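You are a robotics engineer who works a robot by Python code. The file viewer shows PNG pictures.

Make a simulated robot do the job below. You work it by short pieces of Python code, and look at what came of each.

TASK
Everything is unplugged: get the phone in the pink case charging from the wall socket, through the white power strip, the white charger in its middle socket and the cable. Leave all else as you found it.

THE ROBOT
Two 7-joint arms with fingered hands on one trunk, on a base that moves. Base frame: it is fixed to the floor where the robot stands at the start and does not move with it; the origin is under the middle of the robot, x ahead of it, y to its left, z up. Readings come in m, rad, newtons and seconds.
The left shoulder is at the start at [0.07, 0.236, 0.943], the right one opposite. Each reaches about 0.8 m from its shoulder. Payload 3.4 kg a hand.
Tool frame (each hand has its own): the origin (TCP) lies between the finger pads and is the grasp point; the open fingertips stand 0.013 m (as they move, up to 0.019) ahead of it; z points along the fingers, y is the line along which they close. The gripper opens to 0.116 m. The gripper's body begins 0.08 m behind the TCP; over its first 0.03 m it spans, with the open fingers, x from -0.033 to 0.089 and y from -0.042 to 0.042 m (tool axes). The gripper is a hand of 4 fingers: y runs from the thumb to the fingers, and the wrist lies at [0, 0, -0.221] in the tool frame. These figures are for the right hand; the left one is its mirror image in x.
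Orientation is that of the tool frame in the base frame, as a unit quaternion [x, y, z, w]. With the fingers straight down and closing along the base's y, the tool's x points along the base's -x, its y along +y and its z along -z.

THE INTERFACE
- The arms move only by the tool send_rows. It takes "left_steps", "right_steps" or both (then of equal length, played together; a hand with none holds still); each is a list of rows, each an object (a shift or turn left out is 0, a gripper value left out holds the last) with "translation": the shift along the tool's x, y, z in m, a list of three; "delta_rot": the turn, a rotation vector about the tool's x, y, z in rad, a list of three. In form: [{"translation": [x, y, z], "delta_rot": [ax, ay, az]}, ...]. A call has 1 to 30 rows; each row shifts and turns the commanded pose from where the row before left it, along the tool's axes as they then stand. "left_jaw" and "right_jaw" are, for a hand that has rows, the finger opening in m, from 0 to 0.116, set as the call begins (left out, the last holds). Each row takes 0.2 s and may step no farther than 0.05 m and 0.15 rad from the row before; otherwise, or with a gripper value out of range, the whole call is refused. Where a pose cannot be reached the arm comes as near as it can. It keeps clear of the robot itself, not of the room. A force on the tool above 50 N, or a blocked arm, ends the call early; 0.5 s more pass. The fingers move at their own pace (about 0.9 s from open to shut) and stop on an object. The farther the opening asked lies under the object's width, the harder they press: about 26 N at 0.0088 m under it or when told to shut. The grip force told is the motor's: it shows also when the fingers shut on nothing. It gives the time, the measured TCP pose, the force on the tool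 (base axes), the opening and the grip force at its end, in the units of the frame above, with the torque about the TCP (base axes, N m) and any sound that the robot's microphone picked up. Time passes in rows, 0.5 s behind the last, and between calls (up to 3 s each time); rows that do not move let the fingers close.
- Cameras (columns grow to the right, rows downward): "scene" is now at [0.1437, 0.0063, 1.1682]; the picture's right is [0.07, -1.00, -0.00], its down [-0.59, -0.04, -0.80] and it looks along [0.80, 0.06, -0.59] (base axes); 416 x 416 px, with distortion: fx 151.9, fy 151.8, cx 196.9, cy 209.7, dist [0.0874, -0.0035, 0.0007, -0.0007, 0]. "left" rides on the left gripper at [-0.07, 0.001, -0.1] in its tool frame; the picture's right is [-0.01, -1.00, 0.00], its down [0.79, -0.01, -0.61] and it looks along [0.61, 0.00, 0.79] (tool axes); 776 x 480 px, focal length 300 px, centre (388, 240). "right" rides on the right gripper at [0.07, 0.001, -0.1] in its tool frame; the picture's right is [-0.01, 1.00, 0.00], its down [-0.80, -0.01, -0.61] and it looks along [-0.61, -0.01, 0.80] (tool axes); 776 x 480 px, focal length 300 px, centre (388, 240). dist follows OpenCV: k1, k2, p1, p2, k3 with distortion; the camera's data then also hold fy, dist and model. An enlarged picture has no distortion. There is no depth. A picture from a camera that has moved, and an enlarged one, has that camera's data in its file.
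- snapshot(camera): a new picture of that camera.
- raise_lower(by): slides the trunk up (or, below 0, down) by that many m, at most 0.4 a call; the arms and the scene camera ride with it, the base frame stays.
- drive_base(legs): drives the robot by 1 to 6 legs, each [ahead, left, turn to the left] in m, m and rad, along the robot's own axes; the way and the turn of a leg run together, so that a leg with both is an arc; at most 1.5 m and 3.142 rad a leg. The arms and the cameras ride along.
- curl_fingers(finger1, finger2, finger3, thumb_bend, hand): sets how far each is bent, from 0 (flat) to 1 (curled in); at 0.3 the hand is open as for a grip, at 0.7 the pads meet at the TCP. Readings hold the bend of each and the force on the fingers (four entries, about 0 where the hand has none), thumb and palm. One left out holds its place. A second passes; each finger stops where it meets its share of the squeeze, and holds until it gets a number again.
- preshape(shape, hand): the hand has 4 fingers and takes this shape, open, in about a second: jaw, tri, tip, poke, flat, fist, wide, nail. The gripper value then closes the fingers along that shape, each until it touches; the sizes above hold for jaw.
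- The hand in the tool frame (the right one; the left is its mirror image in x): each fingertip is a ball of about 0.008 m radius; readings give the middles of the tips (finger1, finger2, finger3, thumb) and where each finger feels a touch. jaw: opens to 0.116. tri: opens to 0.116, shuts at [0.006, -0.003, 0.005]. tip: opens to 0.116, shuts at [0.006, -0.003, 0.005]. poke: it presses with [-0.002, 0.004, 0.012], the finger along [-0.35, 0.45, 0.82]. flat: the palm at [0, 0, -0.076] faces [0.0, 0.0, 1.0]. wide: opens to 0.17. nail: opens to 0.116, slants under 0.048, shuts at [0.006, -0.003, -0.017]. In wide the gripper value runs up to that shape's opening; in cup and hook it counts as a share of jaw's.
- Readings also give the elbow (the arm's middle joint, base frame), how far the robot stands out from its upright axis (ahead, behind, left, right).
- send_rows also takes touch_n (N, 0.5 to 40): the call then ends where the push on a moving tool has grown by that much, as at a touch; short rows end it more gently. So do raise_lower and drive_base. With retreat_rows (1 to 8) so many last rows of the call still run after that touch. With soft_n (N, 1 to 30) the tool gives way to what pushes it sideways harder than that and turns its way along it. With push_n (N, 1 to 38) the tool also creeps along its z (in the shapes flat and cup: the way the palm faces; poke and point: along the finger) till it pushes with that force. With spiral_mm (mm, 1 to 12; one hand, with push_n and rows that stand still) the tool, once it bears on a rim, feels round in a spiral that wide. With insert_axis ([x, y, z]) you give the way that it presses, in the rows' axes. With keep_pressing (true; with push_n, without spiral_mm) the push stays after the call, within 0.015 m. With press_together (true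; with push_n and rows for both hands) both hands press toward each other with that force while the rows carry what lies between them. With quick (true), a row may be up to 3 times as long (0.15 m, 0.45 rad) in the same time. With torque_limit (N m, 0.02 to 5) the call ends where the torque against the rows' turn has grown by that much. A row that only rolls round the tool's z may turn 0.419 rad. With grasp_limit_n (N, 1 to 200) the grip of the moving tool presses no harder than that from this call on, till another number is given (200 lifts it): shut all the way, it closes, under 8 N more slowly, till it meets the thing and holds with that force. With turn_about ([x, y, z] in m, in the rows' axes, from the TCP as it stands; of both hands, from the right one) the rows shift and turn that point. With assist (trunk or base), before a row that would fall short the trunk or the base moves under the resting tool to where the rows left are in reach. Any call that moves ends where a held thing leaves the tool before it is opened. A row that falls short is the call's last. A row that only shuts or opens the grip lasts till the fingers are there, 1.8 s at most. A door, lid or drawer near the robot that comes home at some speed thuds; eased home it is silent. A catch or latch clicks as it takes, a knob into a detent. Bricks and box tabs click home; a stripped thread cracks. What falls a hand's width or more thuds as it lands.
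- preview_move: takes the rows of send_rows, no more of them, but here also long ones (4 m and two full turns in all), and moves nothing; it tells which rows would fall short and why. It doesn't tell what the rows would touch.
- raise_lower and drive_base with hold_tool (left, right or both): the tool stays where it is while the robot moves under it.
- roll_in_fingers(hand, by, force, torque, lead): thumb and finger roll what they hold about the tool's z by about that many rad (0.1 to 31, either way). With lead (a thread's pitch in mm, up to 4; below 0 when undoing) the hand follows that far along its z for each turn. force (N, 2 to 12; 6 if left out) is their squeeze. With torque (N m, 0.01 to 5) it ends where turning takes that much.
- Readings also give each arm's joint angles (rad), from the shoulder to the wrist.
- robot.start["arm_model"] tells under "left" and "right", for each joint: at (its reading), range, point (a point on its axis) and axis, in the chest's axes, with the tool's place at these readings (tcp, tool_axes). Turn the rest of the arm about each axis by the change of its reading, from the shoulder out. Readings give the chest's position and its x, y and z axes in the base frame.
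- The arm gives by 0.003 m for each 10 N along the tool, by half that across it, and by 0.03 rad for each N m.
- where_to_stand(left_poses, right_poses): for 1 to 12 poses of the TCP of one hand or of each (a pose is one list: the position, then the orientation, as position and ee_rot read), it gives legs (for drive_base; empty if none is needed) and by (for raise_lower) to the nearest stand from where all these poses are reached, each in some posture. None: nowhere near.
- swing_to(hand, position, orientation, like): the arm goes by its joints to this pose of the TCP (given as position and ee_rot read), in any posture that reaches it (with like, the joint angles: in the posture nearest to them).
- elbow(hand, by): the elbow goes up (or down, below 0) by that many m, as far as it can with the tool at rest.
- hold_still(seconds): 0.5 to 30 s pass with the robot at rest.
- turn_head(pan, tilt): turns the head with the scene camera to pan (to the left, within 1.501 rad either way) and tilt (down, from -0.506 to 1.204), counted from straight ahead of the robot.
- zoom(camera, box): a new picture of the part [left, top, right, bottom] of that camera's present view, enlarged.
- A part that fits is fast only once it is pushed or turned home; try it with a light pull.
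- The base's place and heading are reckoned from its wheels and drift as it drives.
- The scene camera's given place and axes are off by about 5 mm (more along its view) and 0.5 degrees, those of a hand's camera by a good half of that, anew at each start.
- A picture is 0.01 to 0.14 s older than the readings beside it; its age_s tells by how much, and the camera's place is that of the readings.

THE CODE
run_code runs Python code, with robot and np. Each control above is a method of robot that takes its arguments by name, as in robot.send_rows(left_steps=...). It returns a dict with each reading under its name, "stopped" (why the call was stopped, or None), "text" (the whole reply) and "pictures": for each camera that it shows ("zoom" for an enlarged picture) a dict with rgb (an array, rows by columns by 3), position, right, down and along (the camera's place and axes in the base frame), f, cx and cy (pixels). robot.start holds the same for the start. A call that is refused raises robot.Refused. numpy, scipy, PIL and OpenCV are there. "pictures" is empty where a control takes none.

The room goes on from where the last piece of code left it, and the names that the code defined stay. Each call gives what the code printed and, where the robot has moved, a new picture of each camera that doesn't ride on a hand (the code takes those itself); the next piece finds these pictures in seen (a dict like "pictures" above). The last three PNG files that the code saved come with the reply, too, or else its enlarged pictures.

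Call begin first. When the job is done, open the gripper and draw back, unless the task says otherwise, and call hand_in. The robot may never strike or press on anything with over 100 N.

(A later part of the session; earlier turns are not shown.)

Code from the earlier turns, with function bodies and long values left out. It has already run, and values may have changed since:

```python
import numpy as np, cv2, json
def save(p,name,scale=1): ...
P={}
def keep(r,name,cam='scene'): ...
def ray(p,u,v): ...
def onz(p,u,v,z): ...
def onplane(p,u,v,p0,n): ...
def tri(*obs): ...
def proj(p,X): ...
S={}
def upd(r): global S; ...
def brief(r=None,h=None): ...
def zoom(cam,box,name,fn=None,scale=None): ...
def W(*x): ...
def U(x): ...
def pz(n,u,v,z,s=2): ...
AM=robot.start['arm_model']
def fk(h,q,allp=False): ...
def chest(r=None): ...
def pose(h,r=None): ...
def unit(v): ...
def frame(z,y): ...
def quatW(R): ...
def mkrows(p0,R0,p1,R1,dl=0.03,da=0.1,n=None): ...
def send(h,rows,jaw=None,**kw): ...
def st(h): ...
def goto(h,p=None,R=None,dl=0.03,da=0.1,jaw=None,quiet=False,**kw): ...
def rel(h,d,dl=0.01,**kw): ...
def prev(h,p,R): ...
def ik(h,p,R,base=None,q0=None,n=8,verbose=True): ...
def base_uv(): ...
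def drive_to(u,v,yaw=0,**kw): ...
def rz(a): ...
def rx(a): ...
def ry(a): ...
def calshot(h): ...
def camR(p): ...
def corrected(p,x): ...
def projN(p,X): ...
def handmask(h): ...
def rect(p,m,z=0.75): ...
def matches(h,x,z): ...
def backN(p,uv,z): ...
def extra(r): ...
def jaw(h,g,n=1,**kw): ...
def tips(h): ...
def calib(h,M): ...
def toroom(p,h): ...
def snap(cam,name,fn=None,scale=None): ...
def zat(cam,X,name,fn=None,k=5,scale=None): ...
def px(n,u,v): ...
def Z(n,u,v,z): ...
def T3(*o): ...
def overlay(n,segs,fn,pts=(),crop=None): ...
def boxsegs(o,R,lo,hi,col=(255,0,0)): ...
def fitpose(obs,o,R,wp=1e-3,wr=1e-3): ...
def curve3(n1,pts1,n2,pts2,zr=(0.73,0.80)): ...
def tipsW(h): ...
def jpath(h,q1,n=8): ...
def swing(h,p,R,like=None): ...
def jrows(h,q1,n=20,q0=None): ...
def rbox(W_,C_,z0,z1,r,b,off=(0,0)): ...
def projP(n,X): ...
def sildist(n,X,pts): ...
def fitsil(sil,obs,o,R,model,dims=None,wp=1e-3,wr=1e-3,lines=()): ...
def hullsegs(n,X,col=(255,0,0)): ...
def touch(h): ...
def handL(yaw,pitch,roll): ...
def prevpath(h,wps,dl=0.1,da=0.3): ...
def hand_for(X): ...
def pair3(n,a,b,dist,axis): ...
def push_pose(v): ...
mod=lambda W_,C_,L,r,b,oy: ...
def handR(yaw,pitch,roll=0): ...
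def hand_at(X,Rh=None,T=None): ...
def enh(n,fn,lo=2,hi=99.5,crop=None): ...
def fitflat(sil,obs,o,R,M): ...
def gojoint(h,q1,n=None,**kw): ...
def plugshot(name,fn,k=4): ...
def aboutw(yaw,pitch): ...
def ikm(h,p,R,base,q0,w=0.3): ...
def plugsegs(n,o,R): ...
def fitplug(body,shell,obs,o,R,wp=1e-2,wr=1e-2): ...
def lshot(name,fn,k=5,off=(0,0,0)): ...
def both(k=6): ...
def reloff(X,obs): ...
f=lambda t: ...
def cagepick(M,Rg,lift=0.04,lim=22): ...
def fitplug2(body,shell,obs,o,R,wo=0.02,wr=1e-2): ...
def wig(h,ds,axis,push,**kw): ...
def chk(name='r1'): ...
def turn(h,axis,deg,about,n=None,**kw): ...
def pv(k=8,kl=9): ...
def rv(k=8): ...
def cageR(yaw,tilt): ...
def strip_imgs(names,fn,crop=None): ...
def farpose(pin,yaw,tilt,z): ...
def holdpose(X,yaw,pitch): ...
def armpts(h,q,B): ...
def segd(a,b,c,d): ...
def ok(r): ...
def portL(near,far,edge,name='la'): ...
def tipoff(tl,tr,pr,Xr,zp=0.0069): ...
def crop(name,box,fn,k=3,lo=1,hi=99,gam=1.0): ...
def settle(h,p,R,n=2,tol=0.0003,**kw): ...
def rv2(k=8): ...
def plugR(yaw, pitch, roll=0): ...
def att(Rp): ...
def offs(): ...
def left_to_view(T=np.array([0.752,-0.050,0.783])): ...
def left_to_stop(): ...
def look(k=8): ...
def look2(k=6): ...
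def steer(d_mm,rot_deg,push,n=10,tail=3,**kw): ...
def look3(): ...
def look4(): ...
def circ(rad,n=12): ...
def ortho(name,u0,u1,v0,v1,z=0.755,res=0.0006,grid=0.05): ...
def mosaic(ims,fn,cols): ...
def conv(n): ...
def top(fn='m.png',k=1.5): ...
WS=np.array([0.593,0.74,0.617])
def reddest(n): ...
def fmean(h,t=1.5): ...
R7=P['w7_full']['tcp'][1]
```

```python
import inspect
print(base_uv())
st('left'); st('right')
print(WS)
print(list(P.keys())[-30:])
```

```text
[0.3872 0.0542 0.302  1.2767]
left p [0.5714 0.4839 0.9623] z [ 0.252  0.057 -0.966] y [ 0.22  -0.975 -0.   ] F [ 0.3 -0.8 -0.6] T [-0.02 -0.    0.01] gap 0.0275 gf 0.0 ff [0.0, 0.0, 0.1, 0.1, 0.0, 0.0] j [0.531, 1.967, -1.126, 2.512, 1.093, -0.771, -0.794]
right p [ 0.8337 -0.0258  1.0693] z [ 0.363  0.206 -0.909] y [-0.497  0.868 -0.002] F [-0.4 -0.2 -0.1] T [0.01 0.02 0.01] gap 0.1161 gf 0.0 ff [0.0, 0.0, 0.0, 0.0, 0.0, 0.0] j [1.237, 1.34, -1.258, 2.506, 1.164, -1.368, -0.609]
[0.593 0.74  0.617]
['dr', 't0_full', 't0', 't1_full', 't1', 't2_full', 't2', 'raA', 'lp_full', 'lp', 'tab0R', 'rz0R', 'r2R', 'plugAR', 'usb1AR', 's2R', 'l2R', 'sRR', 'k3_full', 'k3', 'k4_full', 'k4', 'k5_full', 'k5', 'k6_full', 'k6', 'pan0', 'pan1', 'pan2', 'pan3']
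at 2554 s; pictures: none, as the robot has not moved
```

```python
snap('scene','q0','a.png',scale=2)
zat('scene',np.array([0.57,0.735,0.617]),'q0z','b.png',k=5)
snap('left','q0L','c.png')
for n in ['q0','q0L']:
    print(n, projP(n,np.array([0.57,0.735,0.617])))
```

```text
q0 [299.9242 491.418 ]
q0L [874.9802  68.6307]
at 2554 s; pictures: a.png, b.png, c.png
```

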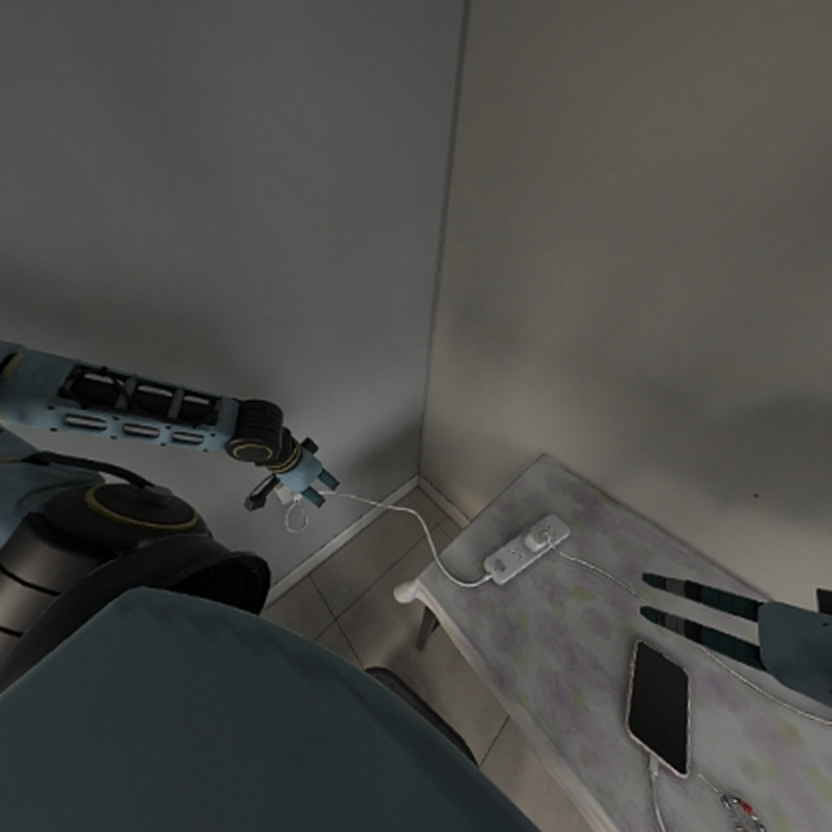

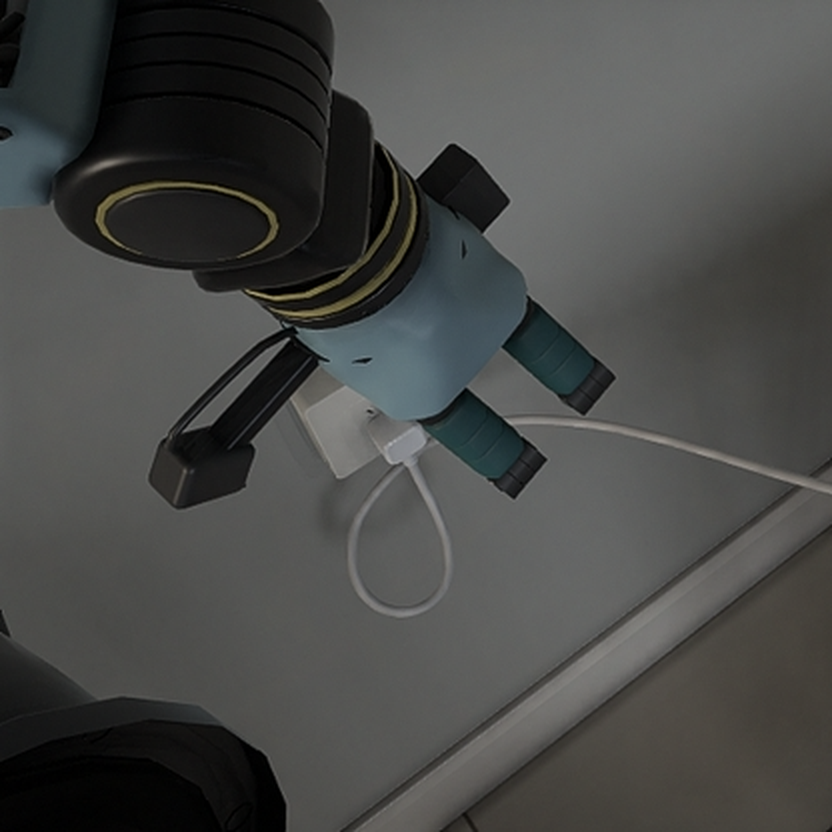

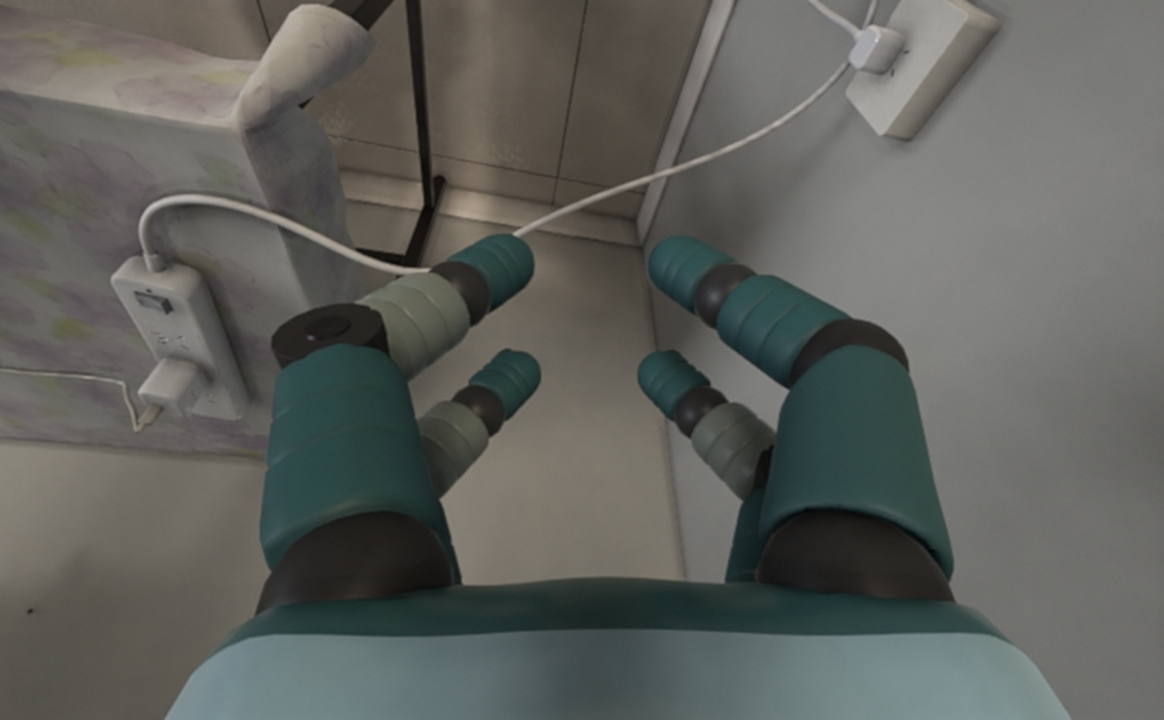

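```python
zat('left',np.array([0.57,0.725,0.617]),'q0Lz','a.png',k=5)
enh('q0Lz','a.png')
print(P['q0Lz']['rgb'].shape, P['q0z']['rgb'].shape)
print(projP('q0Lz',np.array([0.57,0.735,0.617])), projP('q0z',np.array([0.57,0.735,0.617])))
```

```text
(480, 776, 3) (416, 416, 3)
[632.2486 342.0565] [409.6914 419.4805]
at 2554 s; pictures: a.png
```

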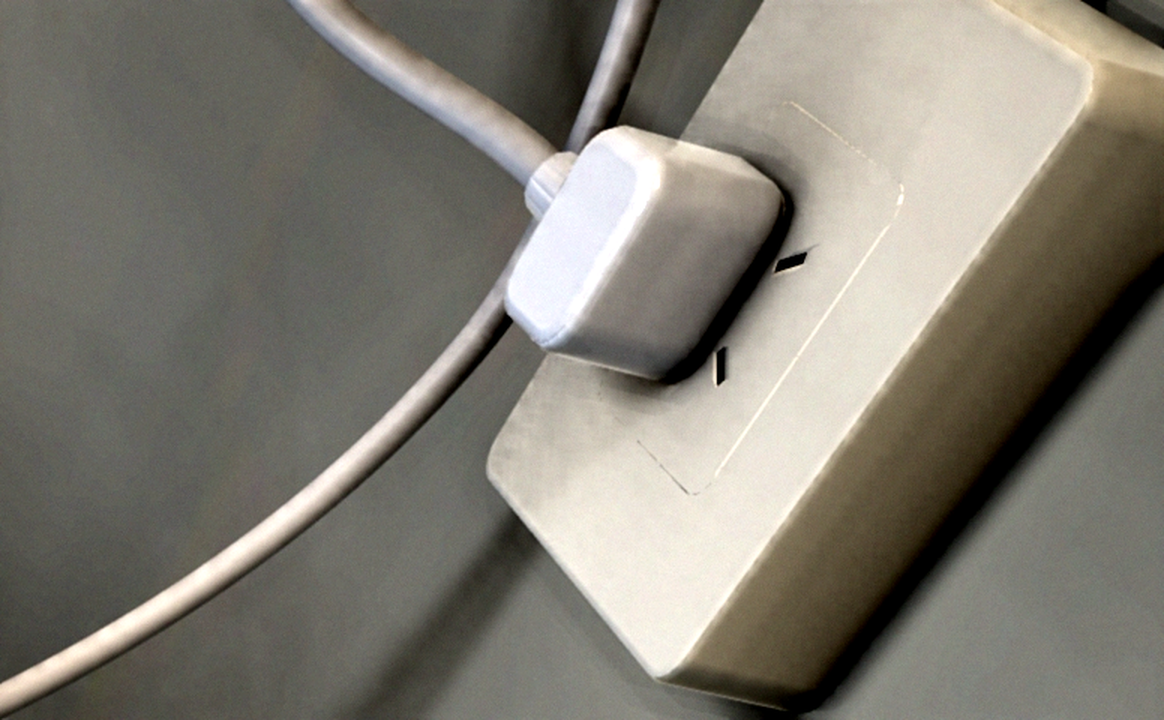

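```python
from PIL import Image
ims=[]
for n in ['sock0','w1','w2','w3','w6','w7']:
    a=P[n]['rgb'].astype(float); lo,hi=np.percentile(a,[1,99.7]); a=np.clip((a-lo)/(hi-lo),0,1)*255
    im=Image.fromarray(a.astype(np.uint8)); im=im.resize((int(im.width*480/im.height),480))
    c=Image.new('RGB',(776,480)); c.paste(im,(0,0)); ims.append(c)
M=Image.new('RGB',(776*2,480*3))
for i,im in enumerate(ims): M.paste(im,((i%2)*776,(i//2)*480))
M.save('a.png')
```

```text
at 2554 s; pictures: a.png
```

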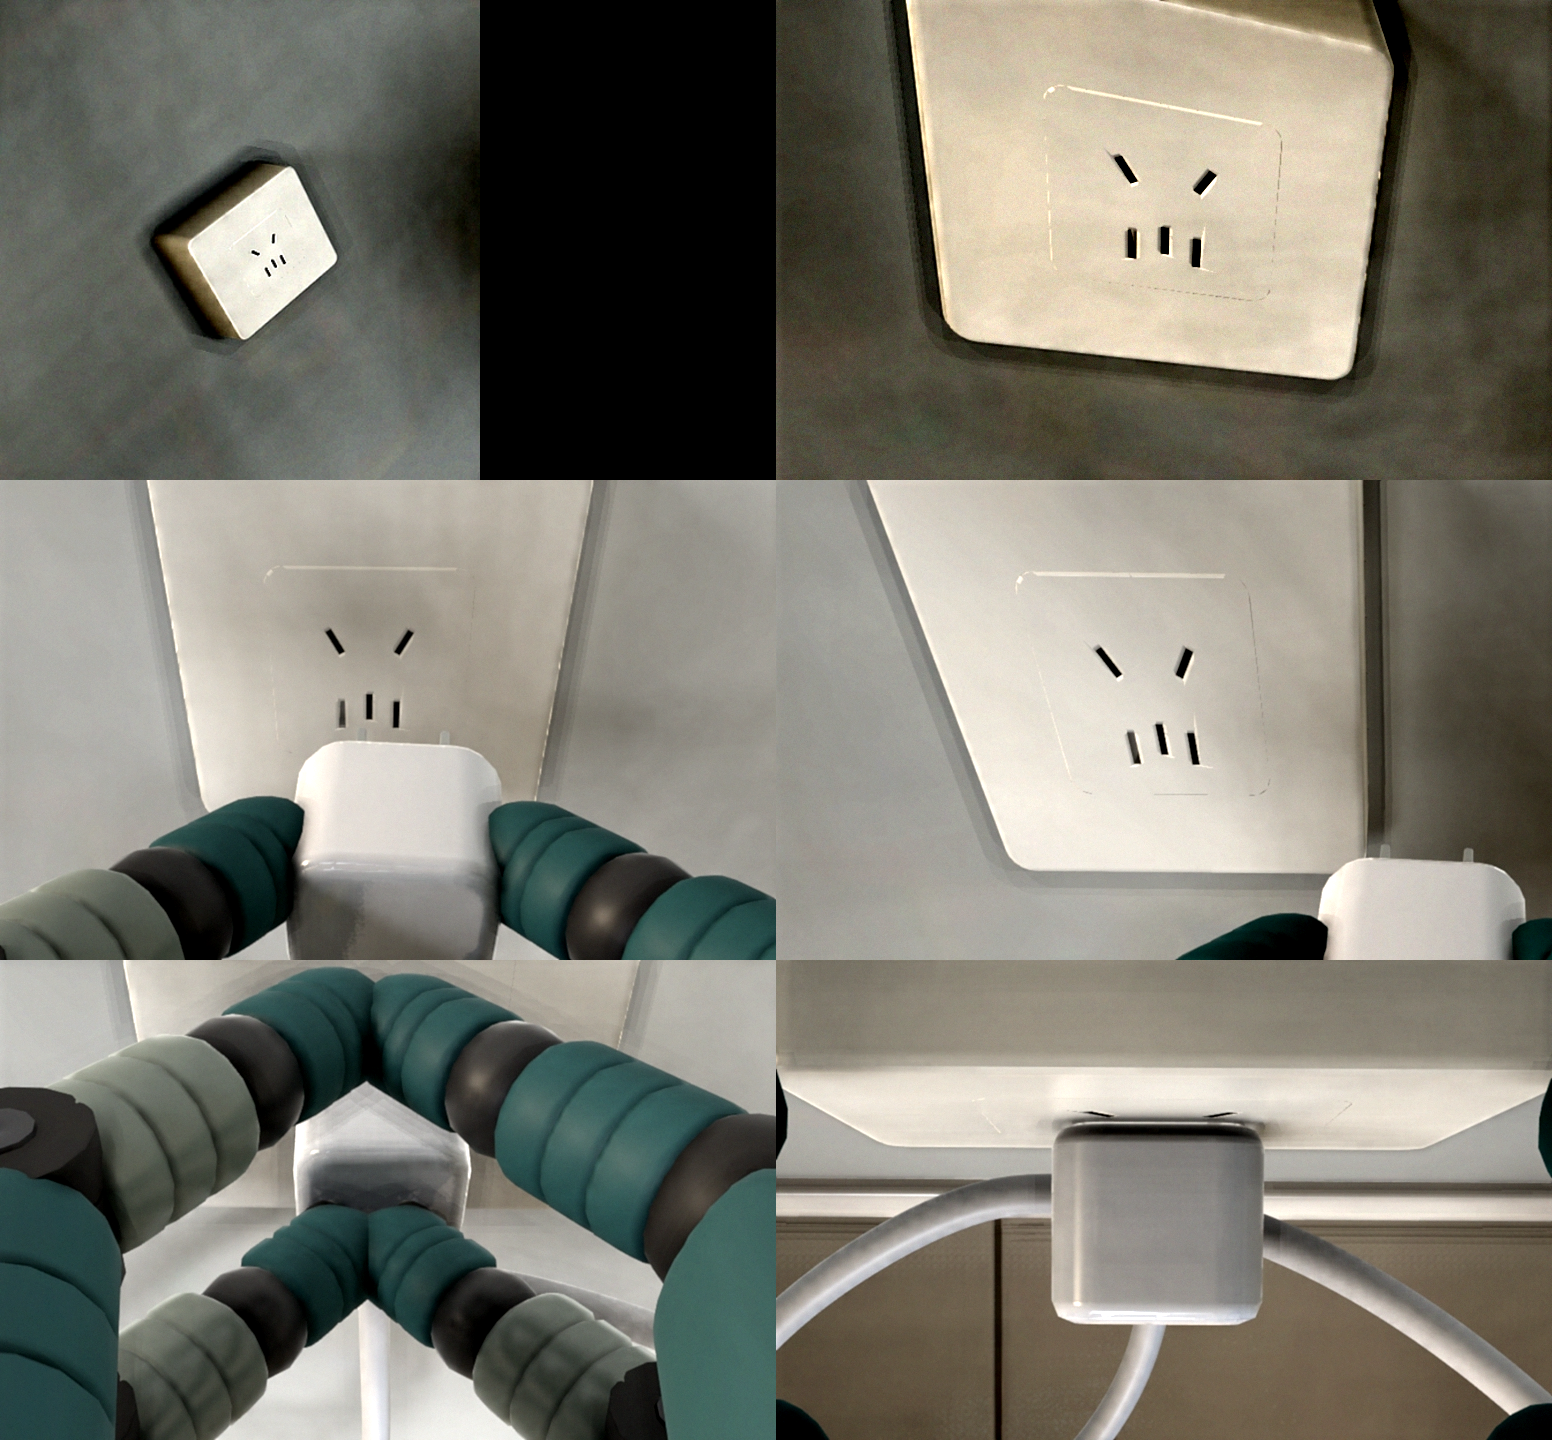

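```python
X=T3(('q0Lz',575,235),('q0z',404,443)); print(X)
X2=T3(('q0Lz',1090,65),('q0z',306,405)); print(X2)
r=robot.raise_lower(by=-0.13); upd(r); print(r['stopped']); st('left'); st('right'); print(base_uv())
```

```text
(array([0.5564, 0.7034, 0.6402]), [0.0026, 0.0026])
(array([0.522 , 0.7858, 0.6105]), [0.0043, 0.0043])
None
left p [0.5722 0.4844 0.8343] z [ 0.252  0.057 -0.966] y [ 0.22  -0.975 -0.   ] F [0.7 0.2 0.7] T [-0.01  0.01 -0.01] gap 0.0275 gf 0.1 ff [0.0, 0.1, 0.1, 0.1, 0.0, 0.1] j [0.527, 1.967, -1.124, 2.513, 1.089, -0.771, -0.791]
right p [ 0.8346 -0.0258  0.9401] z [ 0.364  0.209 -0.908] y [-0.5    0.866 -0.001] F [ 0.6 -0.4 -0.2] T [0.02 0.   0.02] gap 0.1161 gf 0.1 ff [0.0, 0.1, 0.0, 0.0, 0.0, 0.1] j [1.234, 1.34, -1.257, 2.506, 1.161, -1.368, -0.609]
[0.3872 0.0542 0.302  1.1481]
at 2556 s; pictures: scene
```

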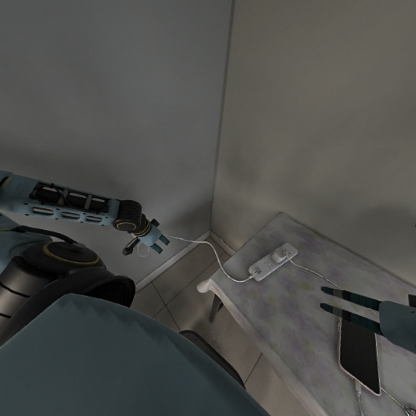

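```python
zat('left',np.array([0.565,0.715,0.62]),'q1Lz','a.png',k=3)
enh('q1Lz','a.png')
print(P['q1Lz']['position'] if 'position' in P['q1Lz'] else P['q1Lz'].keys())
c=P['w7']; print({k:(np.round(v,4) if k!='rgb' else None) for k,v in c.items() if k in('position','along','right','down','f')})
```

```text
[0.4825 0.4601 0.9119]
{'position': array([0.5886, 0.713 , 0.8218]), 'right': array([1.    , 0.0054, 0.0022]), 'down': array([ 0.0053, -0.9953,  0.0968]), 'along': array([ 0.0026, -0.0968, -0.9952]), 'f': np.float64(1499.6)}
at 2556 s; pictures: a.png
```

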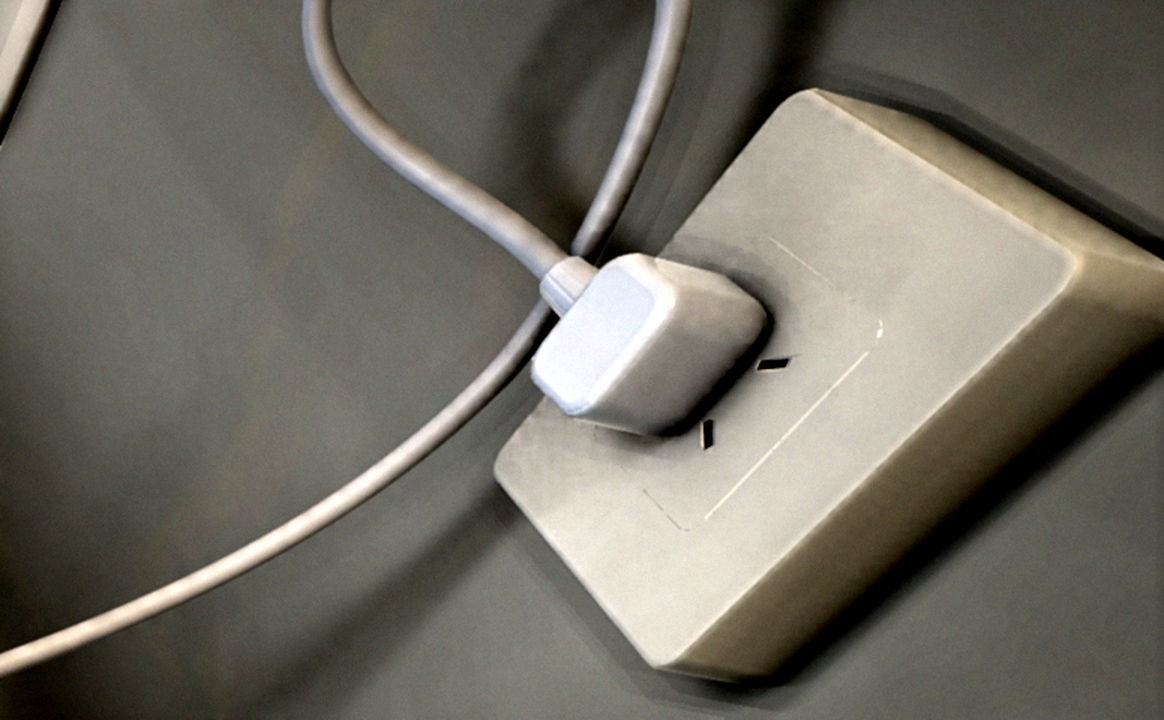

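```python
print('plug',T3(('q0Lz',575,235),('q1Lz',597,338)))
print('c TL',T3(('q0Lz',1090,65),('q1Lz',1080,258)))
print('c TR',T3(('q0Lz',660,678),('q1Lz',657,666)))
print('c BR',T3(('q0Lz',487,468),('q1Lz',495,470)))
print('slotL',T3(('q0Lz',790,263),('q1Lz',773,365)))
print('slotR',T3(('q0Lz',720,367),('q1Lz',707,434)))
for nm,p,R in [('side',[0.47,0.66,0.68],handL(0,80,180)),('press0',[0.565,0.64,0.63],handL(90,45,180)),('press1',[0.565,0.64,0.63],handL(90,20,180)),('top',[0.565,0.62,0.72],handL(90,55,180))]:
    print(nm); 
    try: ik('left',np.array(p),R)
    except Exception as e: print(e)
print(handL(90,45,180)); print(handL(0,80,180))
```

```text
plug (array([0.5583, 0.7098, 0.6248]), [0.0007, 0.0007])
c TL (array([0.5161, 0.7329, 0.6745]), [0.0005, 0.0005])
c TR (array([0.5996, 0.7401, 0.6715]), [0.0004, 0.0004])
c BR (array([0.5991, 0.7391, 0.5939]), [0.0004, 0.0004])
slotL (array([0.551 , 0.7369, 0.6383]), [0.0005, 0.0005])
slotR (array([0.566 , 0.7382, 0.6373]), [0.0005, 0.0005])
side
  margin 0.78 [ 0.41  1.7  -1.45  1.62  1.93 -0.39 -2.22] elbow [0.3  0.56 1.16]
  margin 0.85 [ 0.05  1.72 -1.14  1.62 -1.11  0.35  0.87] elbow [0.31 0.57 1.16]
  margin 0.50 [-0.65  0.67  0.61  1.62  0.99 -1.26 -2.35] elbow [0.23 0.44 0.97]
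  margin 0.48 [-0.68  0.7   0.6   1.62 -2.12  1.23  0.81] elbow [0.23 0.45 0.98]
  margin 0.40 [ 1.24  0.21  2.17  1.62  2.1   1.21 -0.81] elbow [0.59 0.45 1.05]
press0
  margin 0.74 [ 0.14  1.07 -1.02  1.6   0.07 -1.27  0.71] elbow [0.35 0.53 1.  ]
  margin 0.03 [ 1.25 -0.22  2.53  1.6  -2.38  0.41 -0.62] elbow [0.64 0.33 1.04]
  margin 0.82 [-0.33  0.43 -0.01  1.6  -0.41 -1.15  0.03] elbow [0.3  0.39 0.9 ]
  margin 0.02 [ 0.87  1.09 -1.98  1.6  -2.84  1.21 -2.11] elbow [0.42 0.55 1.04]
press1
  margin 0.56 [-0.08  0.64 -0.68  1.29 -0.66 -1.44  0.68] elbow [0.34 0.44 0.92]
  margin 0.34 [-0.23  0.33 -0.19  1.29  2.1   1.22 -2.66] elbow [0.33 0.37 0.89]
  margin 0.72 [-0.23  0.32 -0.17  1.29 -1.06 -1.21  0.47] elbow [0.33 0.37 0.89]
  margin 0.05 [ 0.92 -0.35  2.37  1.29 -1.39  0.71 -1.28] elbow [0.6  0.29 0.97]
top
  margin 0.51 [ 0.27  1.42 -1.06  2.    0.44 -1.28  0.66] elbow [0.33 0.56 1.09]
  margin 0.00 [ 1.51 -0.4   2.4   2.   -0.28 -0.43 -2.78] elbow [0.66 0.29 1.11]
  margin 0.52 [-0.38  0.29  0.27  2.   -0.2  -1.42 -0.41] elbow [0.29 0.36 0.9 ]
[[ 0.      1.      0.    ]
 [ 0.7071 -0.      0.7071]
 [ 0.7071  0.     -0.7071]]
[[ 0.9848  0.      0.1736]
 [ 0.     -1.      0.    ]
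 [ 0.1736  0.     -0.9848]]
at 2556 s; pictures: none, as the robot has not moved
```

```python
prevpath('left',[(np.array([0.52,0.58,0.78]),handL(5,80,180)),(np.array([0.47,0.66,0.70]),handL(3,80,180)),(np.array([0.47,0.685,0.68]),handL(3,80,180))])
print({k:v for k,v in S.items() if 'elbow' in k} if isinstance(S,dict) else S)
```

```text
5 every row is in reach
{'left_elbow': [0.3751, 0.4811, 1.2238], 'right_elbow': [0.6047, -0.4939, 1.1267]}
at 2556 s; pictures: scene
```

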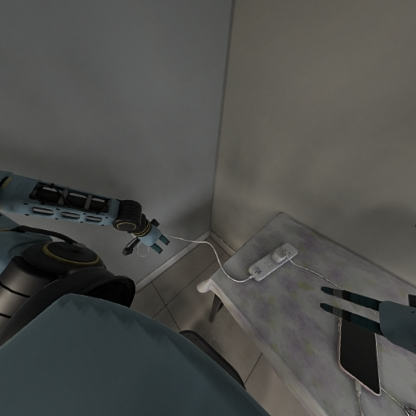

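```python
r=goto('left',np.array([0.52,0.58,0.78]),handL(5,80,180),dl=0.02); print(U(np.array(S['left_elbow'])))
if ok(r):
    r=goto('left',np.array([0.47,0.655,0.71]),handL(3,80,180),dl=0.015,touch_n=6); print(U(np.array(S['left_elbow'])))
snap('left','q2L','a.png')
zat('left',np.array([0.558,0.725,0.624]),'q2Lz','b.png',k=4); enh('q2Lz','b.png')
```

```text
left p [0.5204 0.5801 0.7786] z [ 0.175  0.013 -0.984] y [ 0.091 -0.996  0.003] F [0.3 0.3 0.1] T [-0.01 -0.01  0.01] gap 0.0275 gf 0.1 ff [0.0, 0.0, 0.0, 0.1, 0.0, 0.1] j [0.386, 1.977, -1.216, 2.145, 1.461, -0.531, -1.471]
   err [ 0.0004  0.0001 -0.0014] [-0.003 -0.002  0.004]
[0.2873 0.5428 1.2316]
left p [0.4693 0.653  0.7118] z [ 0.174  0.005 -0.985] y [ 0.049 -0.999  0.004] F [ 0.9 -0.4  1.1] T [-0.02  0.01  0.01] gap 0.0275 gf 0.0 ff [0.0, 0.0, 0.1, 0.1, 0.0, 0.0] j [0.403, 1.813, -1.421, 1.747, 1.878, -0.396, -2.1]
   err [-0.0007 -0.002   0.0018] [-0.004 -0.001 -0.003]
[0.2929 0.5592 1.1858]
at 2563 s; pictures: scene, a.png, b.png
```

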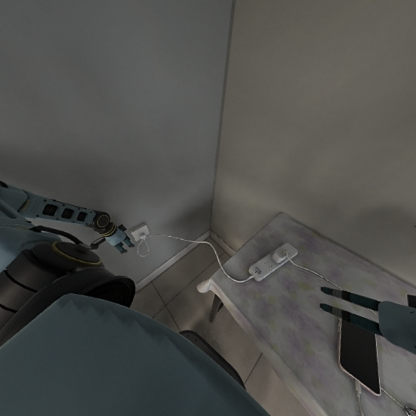

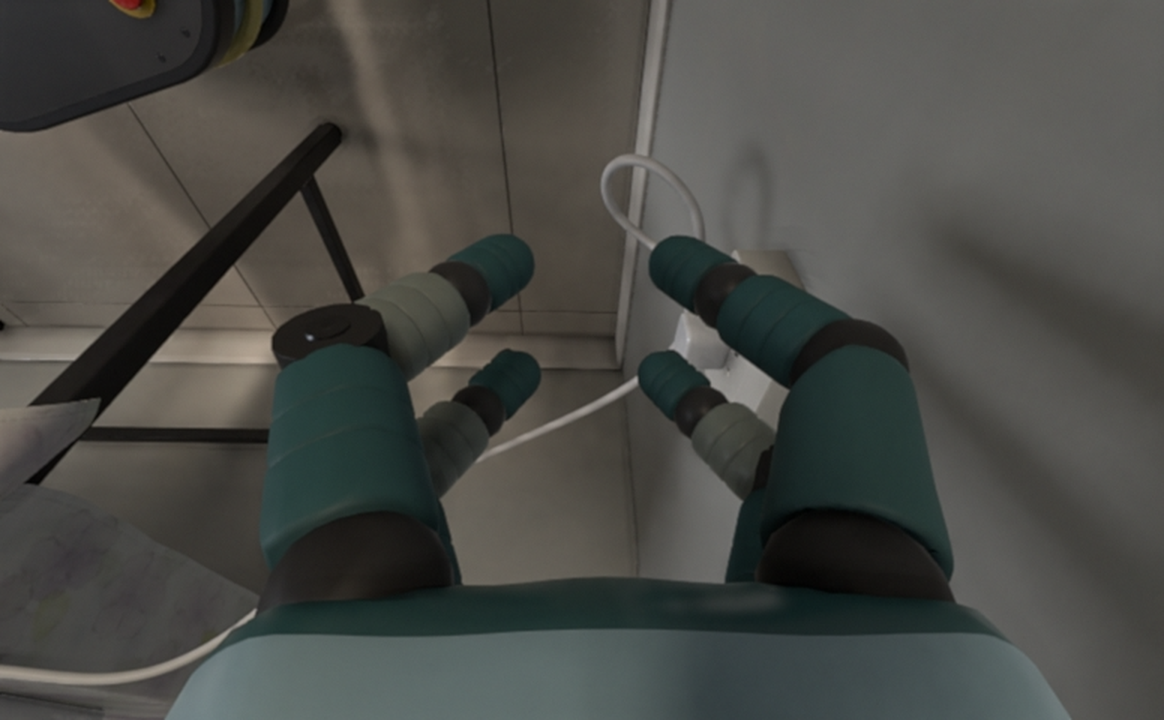

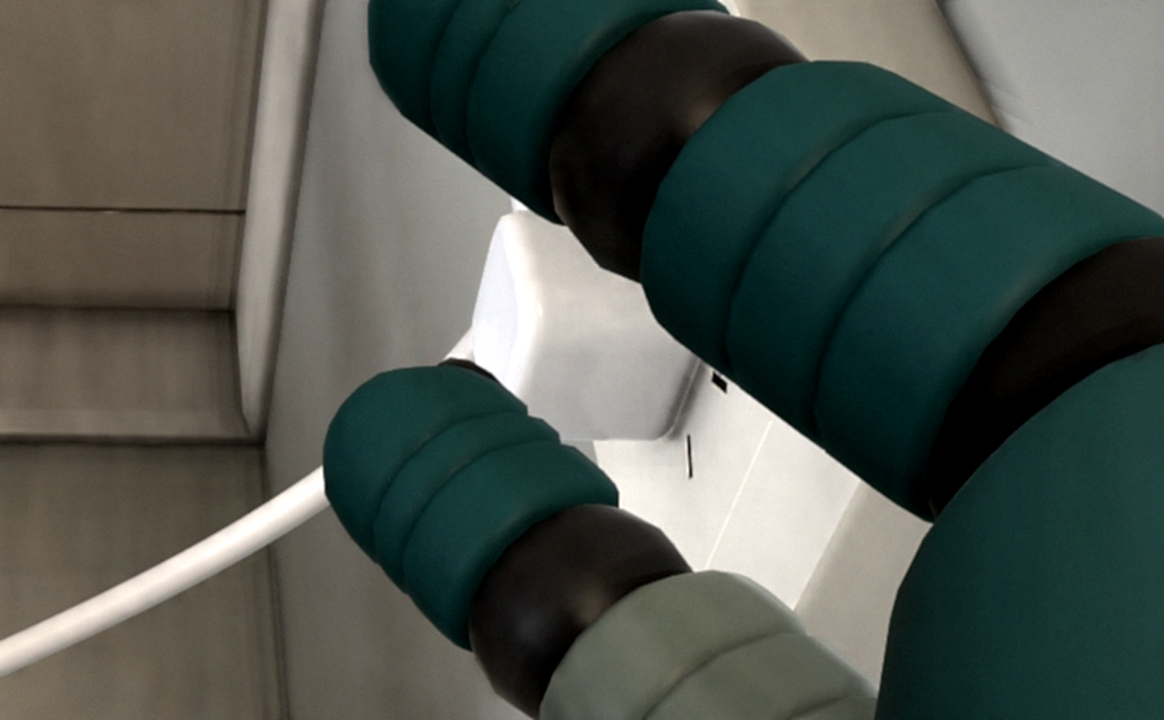

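```python
prevpath('left',[(np.array([0.48,0.61,0.71]),handL(10,80,180)),(np.array([0.53,0.61,0.68]),handL(55,60,180)),(np.array([0.562,0.63,0.62]),handL(93,40,180)),(np.array([0.558,0.69,0.615]),handL(93,40,180))])
ik('left',np.array([0.558,0.69,0.615]),handL(93,40,180))
```

```text
8 every row is in reach
  margin 0.09 [-0.19  0.62 -0.22  1.36  2.77  1.12 -2.86] elbow [0.32 0.44 0.92]
  margin 0.81 [ 0.11  0.96 -0.9   1.36 -0.03 -1.2   0.67] elbow [0.35 0.51 0.98]
  margin 0.19 [ 0.06 -0.21  0.83  1.36 -0.98 -0.6  -0.52] elbow [0.43 0.28 0.88]
  margin 0.17 [ 1.02 -0.23  2.28  1.36 -2.09  0.23 -0.67] elbow [0.61 0.33 0.99]
  margin 0.87 [-0.22  0.47 -0.04  1.36 -0.48 -1.07  0.15] elbow [0.32 0.41 0.9 ]
  margin 0.06 [ 0.87  1.   -2.04  1.36 -2.81  1.14 -2.06] elbow [0.43 0.54 1.03]
at 2563 s; pictures: scene
```

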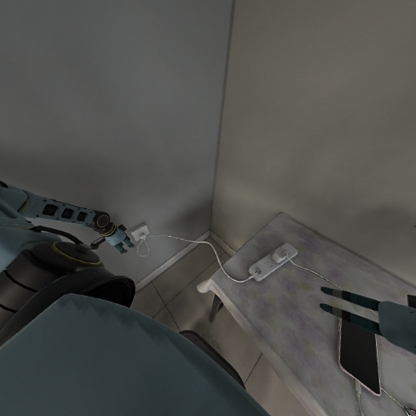

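```python
jaw('left',0.0,3,grasp_limit_n=15)
for p,R in [(np.array([0.48,0.61,0.71]),handL(10,80,180)),(np.array([0.53,0.61,0.68]),handL(55,60,180)),(np.array([0.562,0.625,0.625]),handL(93,40,180))]:
    r=goto('left',p,R,dl=0.015,da=0.08); print(U(np.array(S['left_elbow'])))
    if not ok(r): break
snap('left','q3L','a.png')
zat('left',np.array([0.558,0.725,0.624]),'q3Lz','b.png',k=3); enh('q3Lz','b.png')
```

```text
left p [0.4799 0.6125 0.708 ] z [ 0.168  0.035 -0.985] y [ 0.172 -0.985 -0.006] F [-0.7  0.4  0. ] T [-0.03  0.   -0.01] gap 0.0 gf 15.0 ff [0.0, 0.0, 0.0, 0.2, 0.0, 0.0] j [0.302, 1.829, -1.347, 1.92, 1.41, -0.347, -1.464]
   err [-0.0001  0.0025 -0.002 ] [ 0.005  0.003 -0.002]
[0.2974 0.5613 1.1928]
left p [0.531  0.6088 0.6791] z [ 0.291  0.409 -0.865] y [ 0.82  -0.573  0.006] F [-0.2 -0.4 -0.4] T [0.01 0.   0.02] gap 0.0 gf 15.0 ff [0.0, 0.0, 0.0, 0.0, 0.0, 0.1] j [0.668, 1.604, -1.765, 2.002, 0.056, -0.707, 0.529]
   err [ 0.001  -0.0012 -0.0009] [-0.001 -0.006  0.001]
[0.3057 0.5674 1.1301]
left p [0.5604 0.6269 0.6265] z [-0.048  0.765 -0.642] y [ 0.998  0.059 -0.004] F [ 1.  -0.2  0.3] T [0.03 0.01 0.06] gap 0.0 gf 14.7 ff [0.1, 0.0, 0.1, 0.0, 0.0, 0.0] j [0.66, 1.042, -1.738, 1.583, 0.22, -1.381, 1.037]
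   err [-0.0016  0.0019  0.0015] [0.001 0.004 0.007]
[0.4086 0.5446 1.0155]
at 2571 s; pictures: scene, a.png, b.png
```

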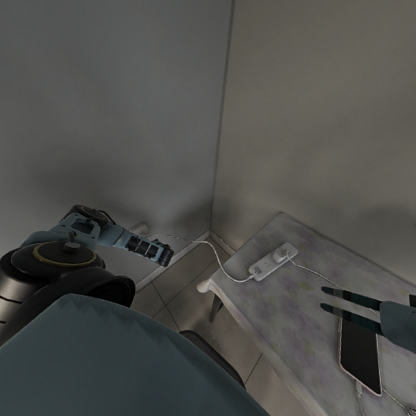

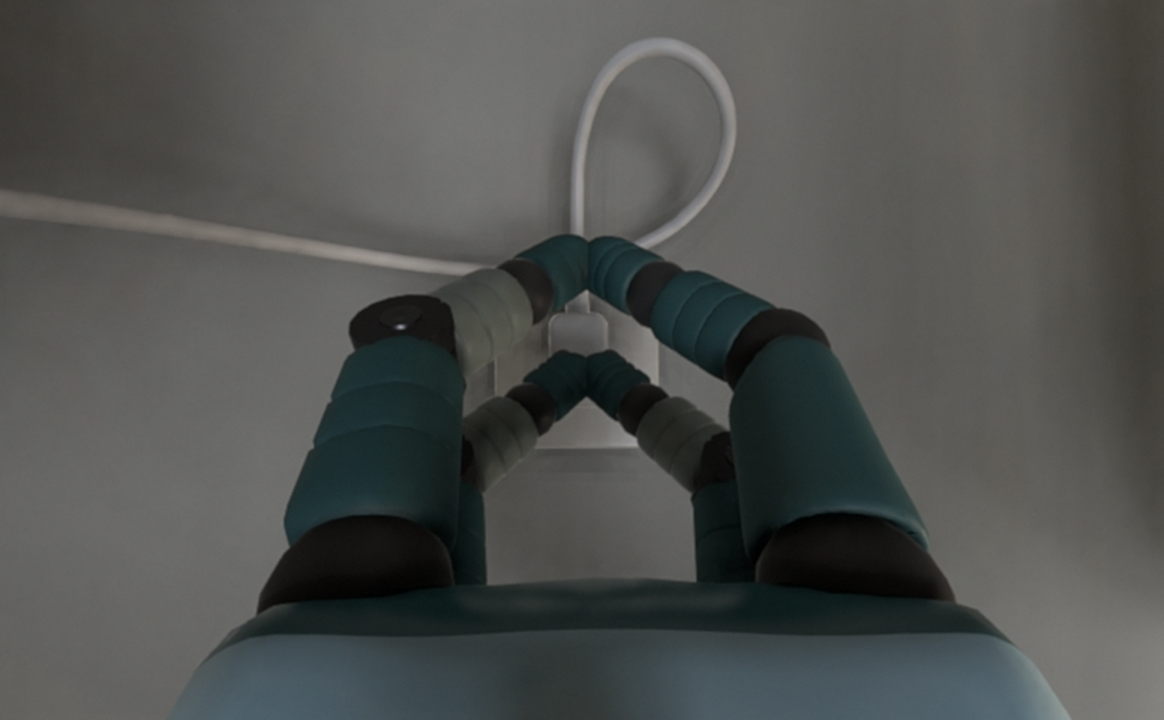

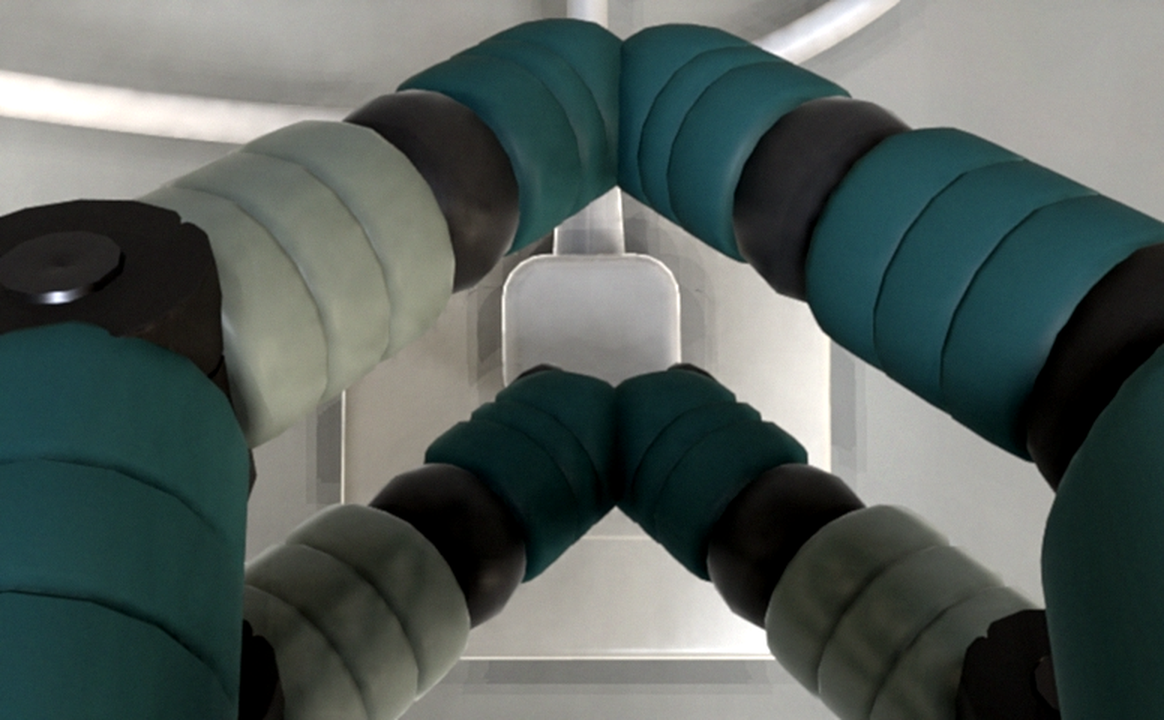

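```python
Xp,e=T3(('q3Lz',592,328),('q1Lz',597,338),('q0Lz',575,235)); print(Xp,e)
R=handL(93,40,180)
n=np.array([np.cos(np.radians(93.5)),np.sin(np.radians(93.5)),0])
tipoff=R@np.array([0.019,0,0.005])
pc=Xp-n*0.008-tipoff
print(pc)
r=goto('left',pc-n*0.012,R,dl=0.01,touch_n=4)
zat('left',Xp,'q4Lz','b.png',k=3); enh('q4Lz','b.png')
```

```text
[0.5584 0.7125 0.6207] [0.0015, 0.0015, 0.0001]
[0.5597 0.6885 0.6093]
left p [0.5619 0.6755 0.6091] z [-0.035  0.761 -0.647] y [0.999 0.048 0.002] F [ 0.4 -0.1  0.8] T [-0.03 -0.02 -0.02] gap 0.0 gf 15.3 ff [0.1, 0.1, 0.0, 0.1, 0.0, 0.0] j [0.646, 1.03, -1.723, 1.393, 0.22, -1.199, 0.993]
   err [ 0.0014 -0.001  -0.0002] [-0.006 -0.002 -0.005]
at 2574 s; pictures: scene, b.png
```

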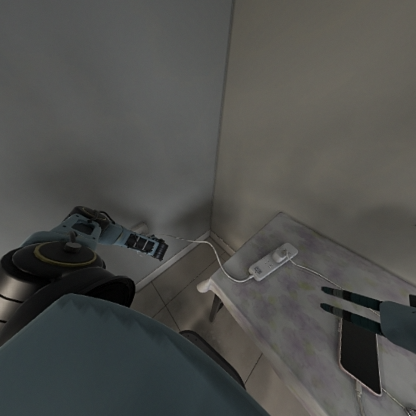

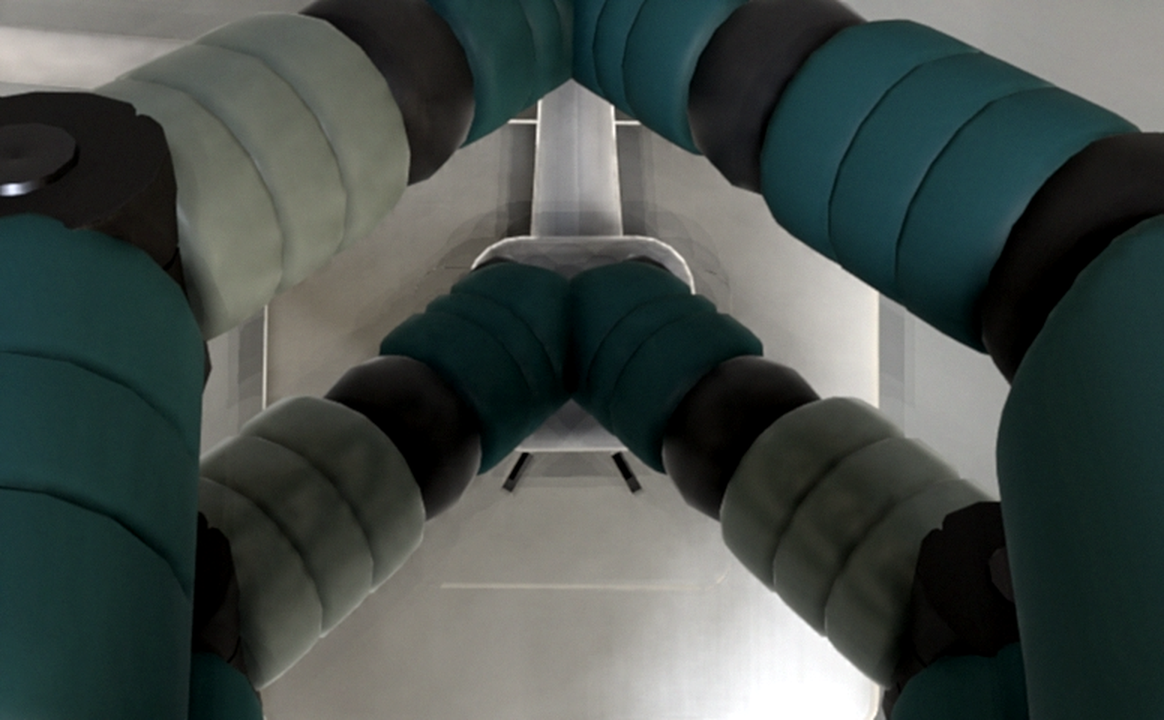

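```python
rel('left',np.array([-0.0012,0,0.002]),dl=0.003)
r=rel('left',n*0.022,dl=0.001,touch_n=3); print(r['stopped']); p_t1=pose('left')[0].copy(); print(fmean('left'))
```

```text
left p [0.5604 0.676  0.6089] z [-0.035  0.761 -0.647] y [0.999 0.048 0.002] F [-0.7 -0.4 -0.8] T [ 0.03  0.01 -0.02] gap 0.0 gf 15.3 ff [0.0, 0.0, 0.1, 0.0, 0.0, 0.0] j [0.646, 1.037, -1.721, 1.403, 0.22, -1.201, 0.993]
STOPPED: stopped in row 14 (left hand): the force on the tool changed by as much as was asked; the commanded pose now lies on the row's line, as far along as the tool got
  >> stopped in row 14 (left hand): the force on the tool changed by as much as was asked; the commanded pose now lies on the row's line, as far along as the tool got
left p [0.5598 0.6868 0.6085] z [-0.035  0.761 -0.647] y [0.999 0.048 0.002] F [ 0.2  0.2 -0.5] T [ 0.03 -0.01  0.02] gap 0.0 gf 14.7 ff [0.1, 0.1, 0.1, 0.0, 0.1, 0.0] j [0.642, 1.04, -1.716, 1.372, 0.222, -1.169, 0.981]
stopped in row 14 (left hand): the force on the tool changed by as much as was asked; the commanded pose now lies on the row's line, as far along as the tool got
(array([-0.41, -2.63, -0.8 ]), array([-0.016, -0.023, -0.01 ]))
at 2580 s; pictures: scene
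```

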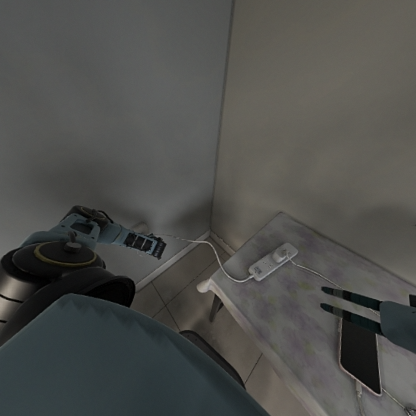

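```python
print(pose('left')[0])
for i in range(12):
    r=rel('left',n*0.0012,dl=0.0006,quiet=True)
    F,T=fmean('left'); p=pose('left')[0]
    print(i,np.round(p,4),np.round(F,1),r['stopped'],r.get('sound'), [l for l in r['text'].split('\n') if 'ound' in l or 'hear' in l])
    if -F@n>31 or r['stopped']: break
```

```text
[0.5597 0.687  0.6088]
left p [0.5597 0.687  0.6088] z [-0.035  0.761 -0.647] y [0.999 0.048 0.002] F [-0.1 -1.9 -1. ] T [ 0.01 -0.03  0.02] gap 0.0 gf 15.0 ff [0.0, 0.0, 0.1, 0.0, 0.0, 0.0] j [0.642, 1.042, -1.714, 1.374, 0.222, -1.168, 0.979]
0 [0.5597 0.687  0.6088] [-0.  -2.  -1.2] None None []
left p [0.5596 0.6871 0.609 ] z [-0.033  0.76  -0.649] y [0.999 0.046 0.003] F [ 0.1 -6.2 -2. ] T [-0.01 -0.   -0.01] gap 0.0 gf 15.7 ff [0.1, 0.0, 0.0, 0.1, 0.0, 0.0] j [0.642, 1.044, -1.714, 1.374, 0.223, -1.166, 0.977]
1 [0.5598 0.6869 0.6102] [-0.7 -8.5 -1.7] None None []
left p [0.5598 0.6869 0.6102] z [-0.034  0.761 -0.648] y [0.999 0.047 0.003] F [-0.5 -7.7 -2.5] T [ 0.01 -0.06  0.05] gap 0.0 gf 14.8 ff [0.0, 0.0, 0.0, 0.1, 0.0, 0.0] j [0.644, 1.042, -1.714, 1.374, 0.223, -1.166, 0.977]
2 [0.5598 0.6869 0.6102] [-1.8 -8.8 -1.8] None None []
left p [0.5599 0.687  0.6104] z [-0.034  0.76  -0.649] y [0.999 0.048 0.004] F [ -1.9 -10.1  -2.1] T [ 0.01 -0.01  0.07] gap 0.0 gf 14.8 ff [0.0, 0.1, 0.0, 0.0, 0.1, 0.0] j [0.644, 1.042, -1.712, 1.372, 0.225, -1.164, 0.976]
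3 [0.5599 0.687  0.6104] [ -1.8 -10.1  -2.8] None None []
left p [0.5599 0.687  0.6105] z [-0.036  0.76  -0.649] y [0.999 0.048 0.001] F [ -1.3 -13.9  -3. ] T [ 0.02 -0.04  0.08] gap 0.0 gf 14.6 ff [0.0, 0.0, 0.0, 0.0, 0.1, 0.0] j [0.644, 1.044, -1.712, 1.372, 0.225, -1.162, 0.974]
4 [0.5599 0.687  0.6105] [ -2.  -13.5  -2.5] None None []
left p [0.56   0.6871 0.6106] z [-0.036  0.76  -0.649] y [0.999 0.048 0.001] F [ -1.9 -15.1  -3.2] T [ 0.1  -0.04  0.12] gap 0.0 gf 15.0 ff [0.0, 0.0, 0.0, 0.0, 0.0, 0.0] j [0.644, 1.044, -1.712, 1.37, 0.227, -1.161, 0.974]
5 [0.5601 0.6873 0.6105] [ -1.2 -16.5  -3.3] None None []
left p [0.5602 0.6873 0.6105] z [-0.032  0.758 -0.651] y [0.999 0.045 0.002] F [ -1.2 -18.9  -4. ] T [ 0.09 -0.01  0.08] gap 0.0 gf 15.0 ff [0.0, 0.0, 0.0, 0.1, 0.0, 0.0] j [0.642, 1.044, -1.71, 1.368, 0.225, -1.157, 0.972]
6 [0.5588 0.6874 0.6095] [ -1.7 -19.7  -3.7] None None []
left p [0.5588 0.6874 0.6094] z [-0.032  0.758 -0.651] y [0.999 0.045 0.002] F [ -2.  -21.6  -4.8] T [ 0.12 -0.01  0.13] gap 0.0 gf 15.5 ff [0.0, 0.0, 0.1, 0.1, 0.0, 0.1] j [0.642, 1.044, -1.71, 1.367, 0.227, -1.155, 0.97]
7 [0.5588 0.6874 0.6094] [ -1.3 -23.4  -4.6] None None []
left p [0.5588 0.6874 0.6094] z [-0.032  0.758 -0.651] y [0.999 0.045 0.002] F [ -1.4 -23.5  -3.2] T [ 0.14 -0.03  0.08] gap 0.0 gf 14.8 ff [0.0, 0.1, 29.5, 0.0, 0.0, 0.0] j [0.642, 1.042, -1.71, 1.365, 0.227, -1.154, 0.97]
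8 [0.5587 0.6874 0.6094] [ -0.7 -23.5  -4. ] None None []
left p [0.5588 0.6875 0.6096] z [-0.03   0.757 -0.652] y [0.999 0.041 0.003] F [ -1.2 -24.3  -5.2] T [ 0.09 -0.02  0.09] gap 0.0 gf 15.2 ff [0.1, 0.1, 31.2, 0.1, 0.0, 0.0] j [0.642, 1.045, -1.709, 1.368, 0.227, -1.152, 0.969]
9 [0.5588 0.6875 0.6096] [ -2.9 -25.6  -6.1] None None []
left p [0.5588 0.6876 0.6095] z [-0.031  0.757 -0.652] y [0.999 0.044 0.004] F [ -1.9 -29.1  -4.7] T [ 0.12 -0.06  0.13] gap 0.0 gf 15.3 ff [0.1, 0.0, 33.7, 0.1, 0.0, 0.0] j [0.642, 1.044, -1.709, 1.363, 0.227, -1.15, 0.969]
10 [0.5589 0.6876 0.6095] [ -2.2 -29.2  -4. ] None None []
left p [0.5589 0.6876 0.6096] z [-0.032  0.756 -0.653] y [0.999 0.044 0.003] F [ -2.3 -31.   -6.5] T [ 0.12 -0.04  0.14] gap 0.0 gf 14.9 ff [0.0, 0.1, 36.1, 0.0, 0.0, 0.0] j [0.642, 1.044, -1.709, 1.365, 0.229, -1.148, 0.967]
11 [0.559  0.6876 0.6096] [ -1.4 -31.6  -5.6] None None []
at 2607 s; pictures: scene
```

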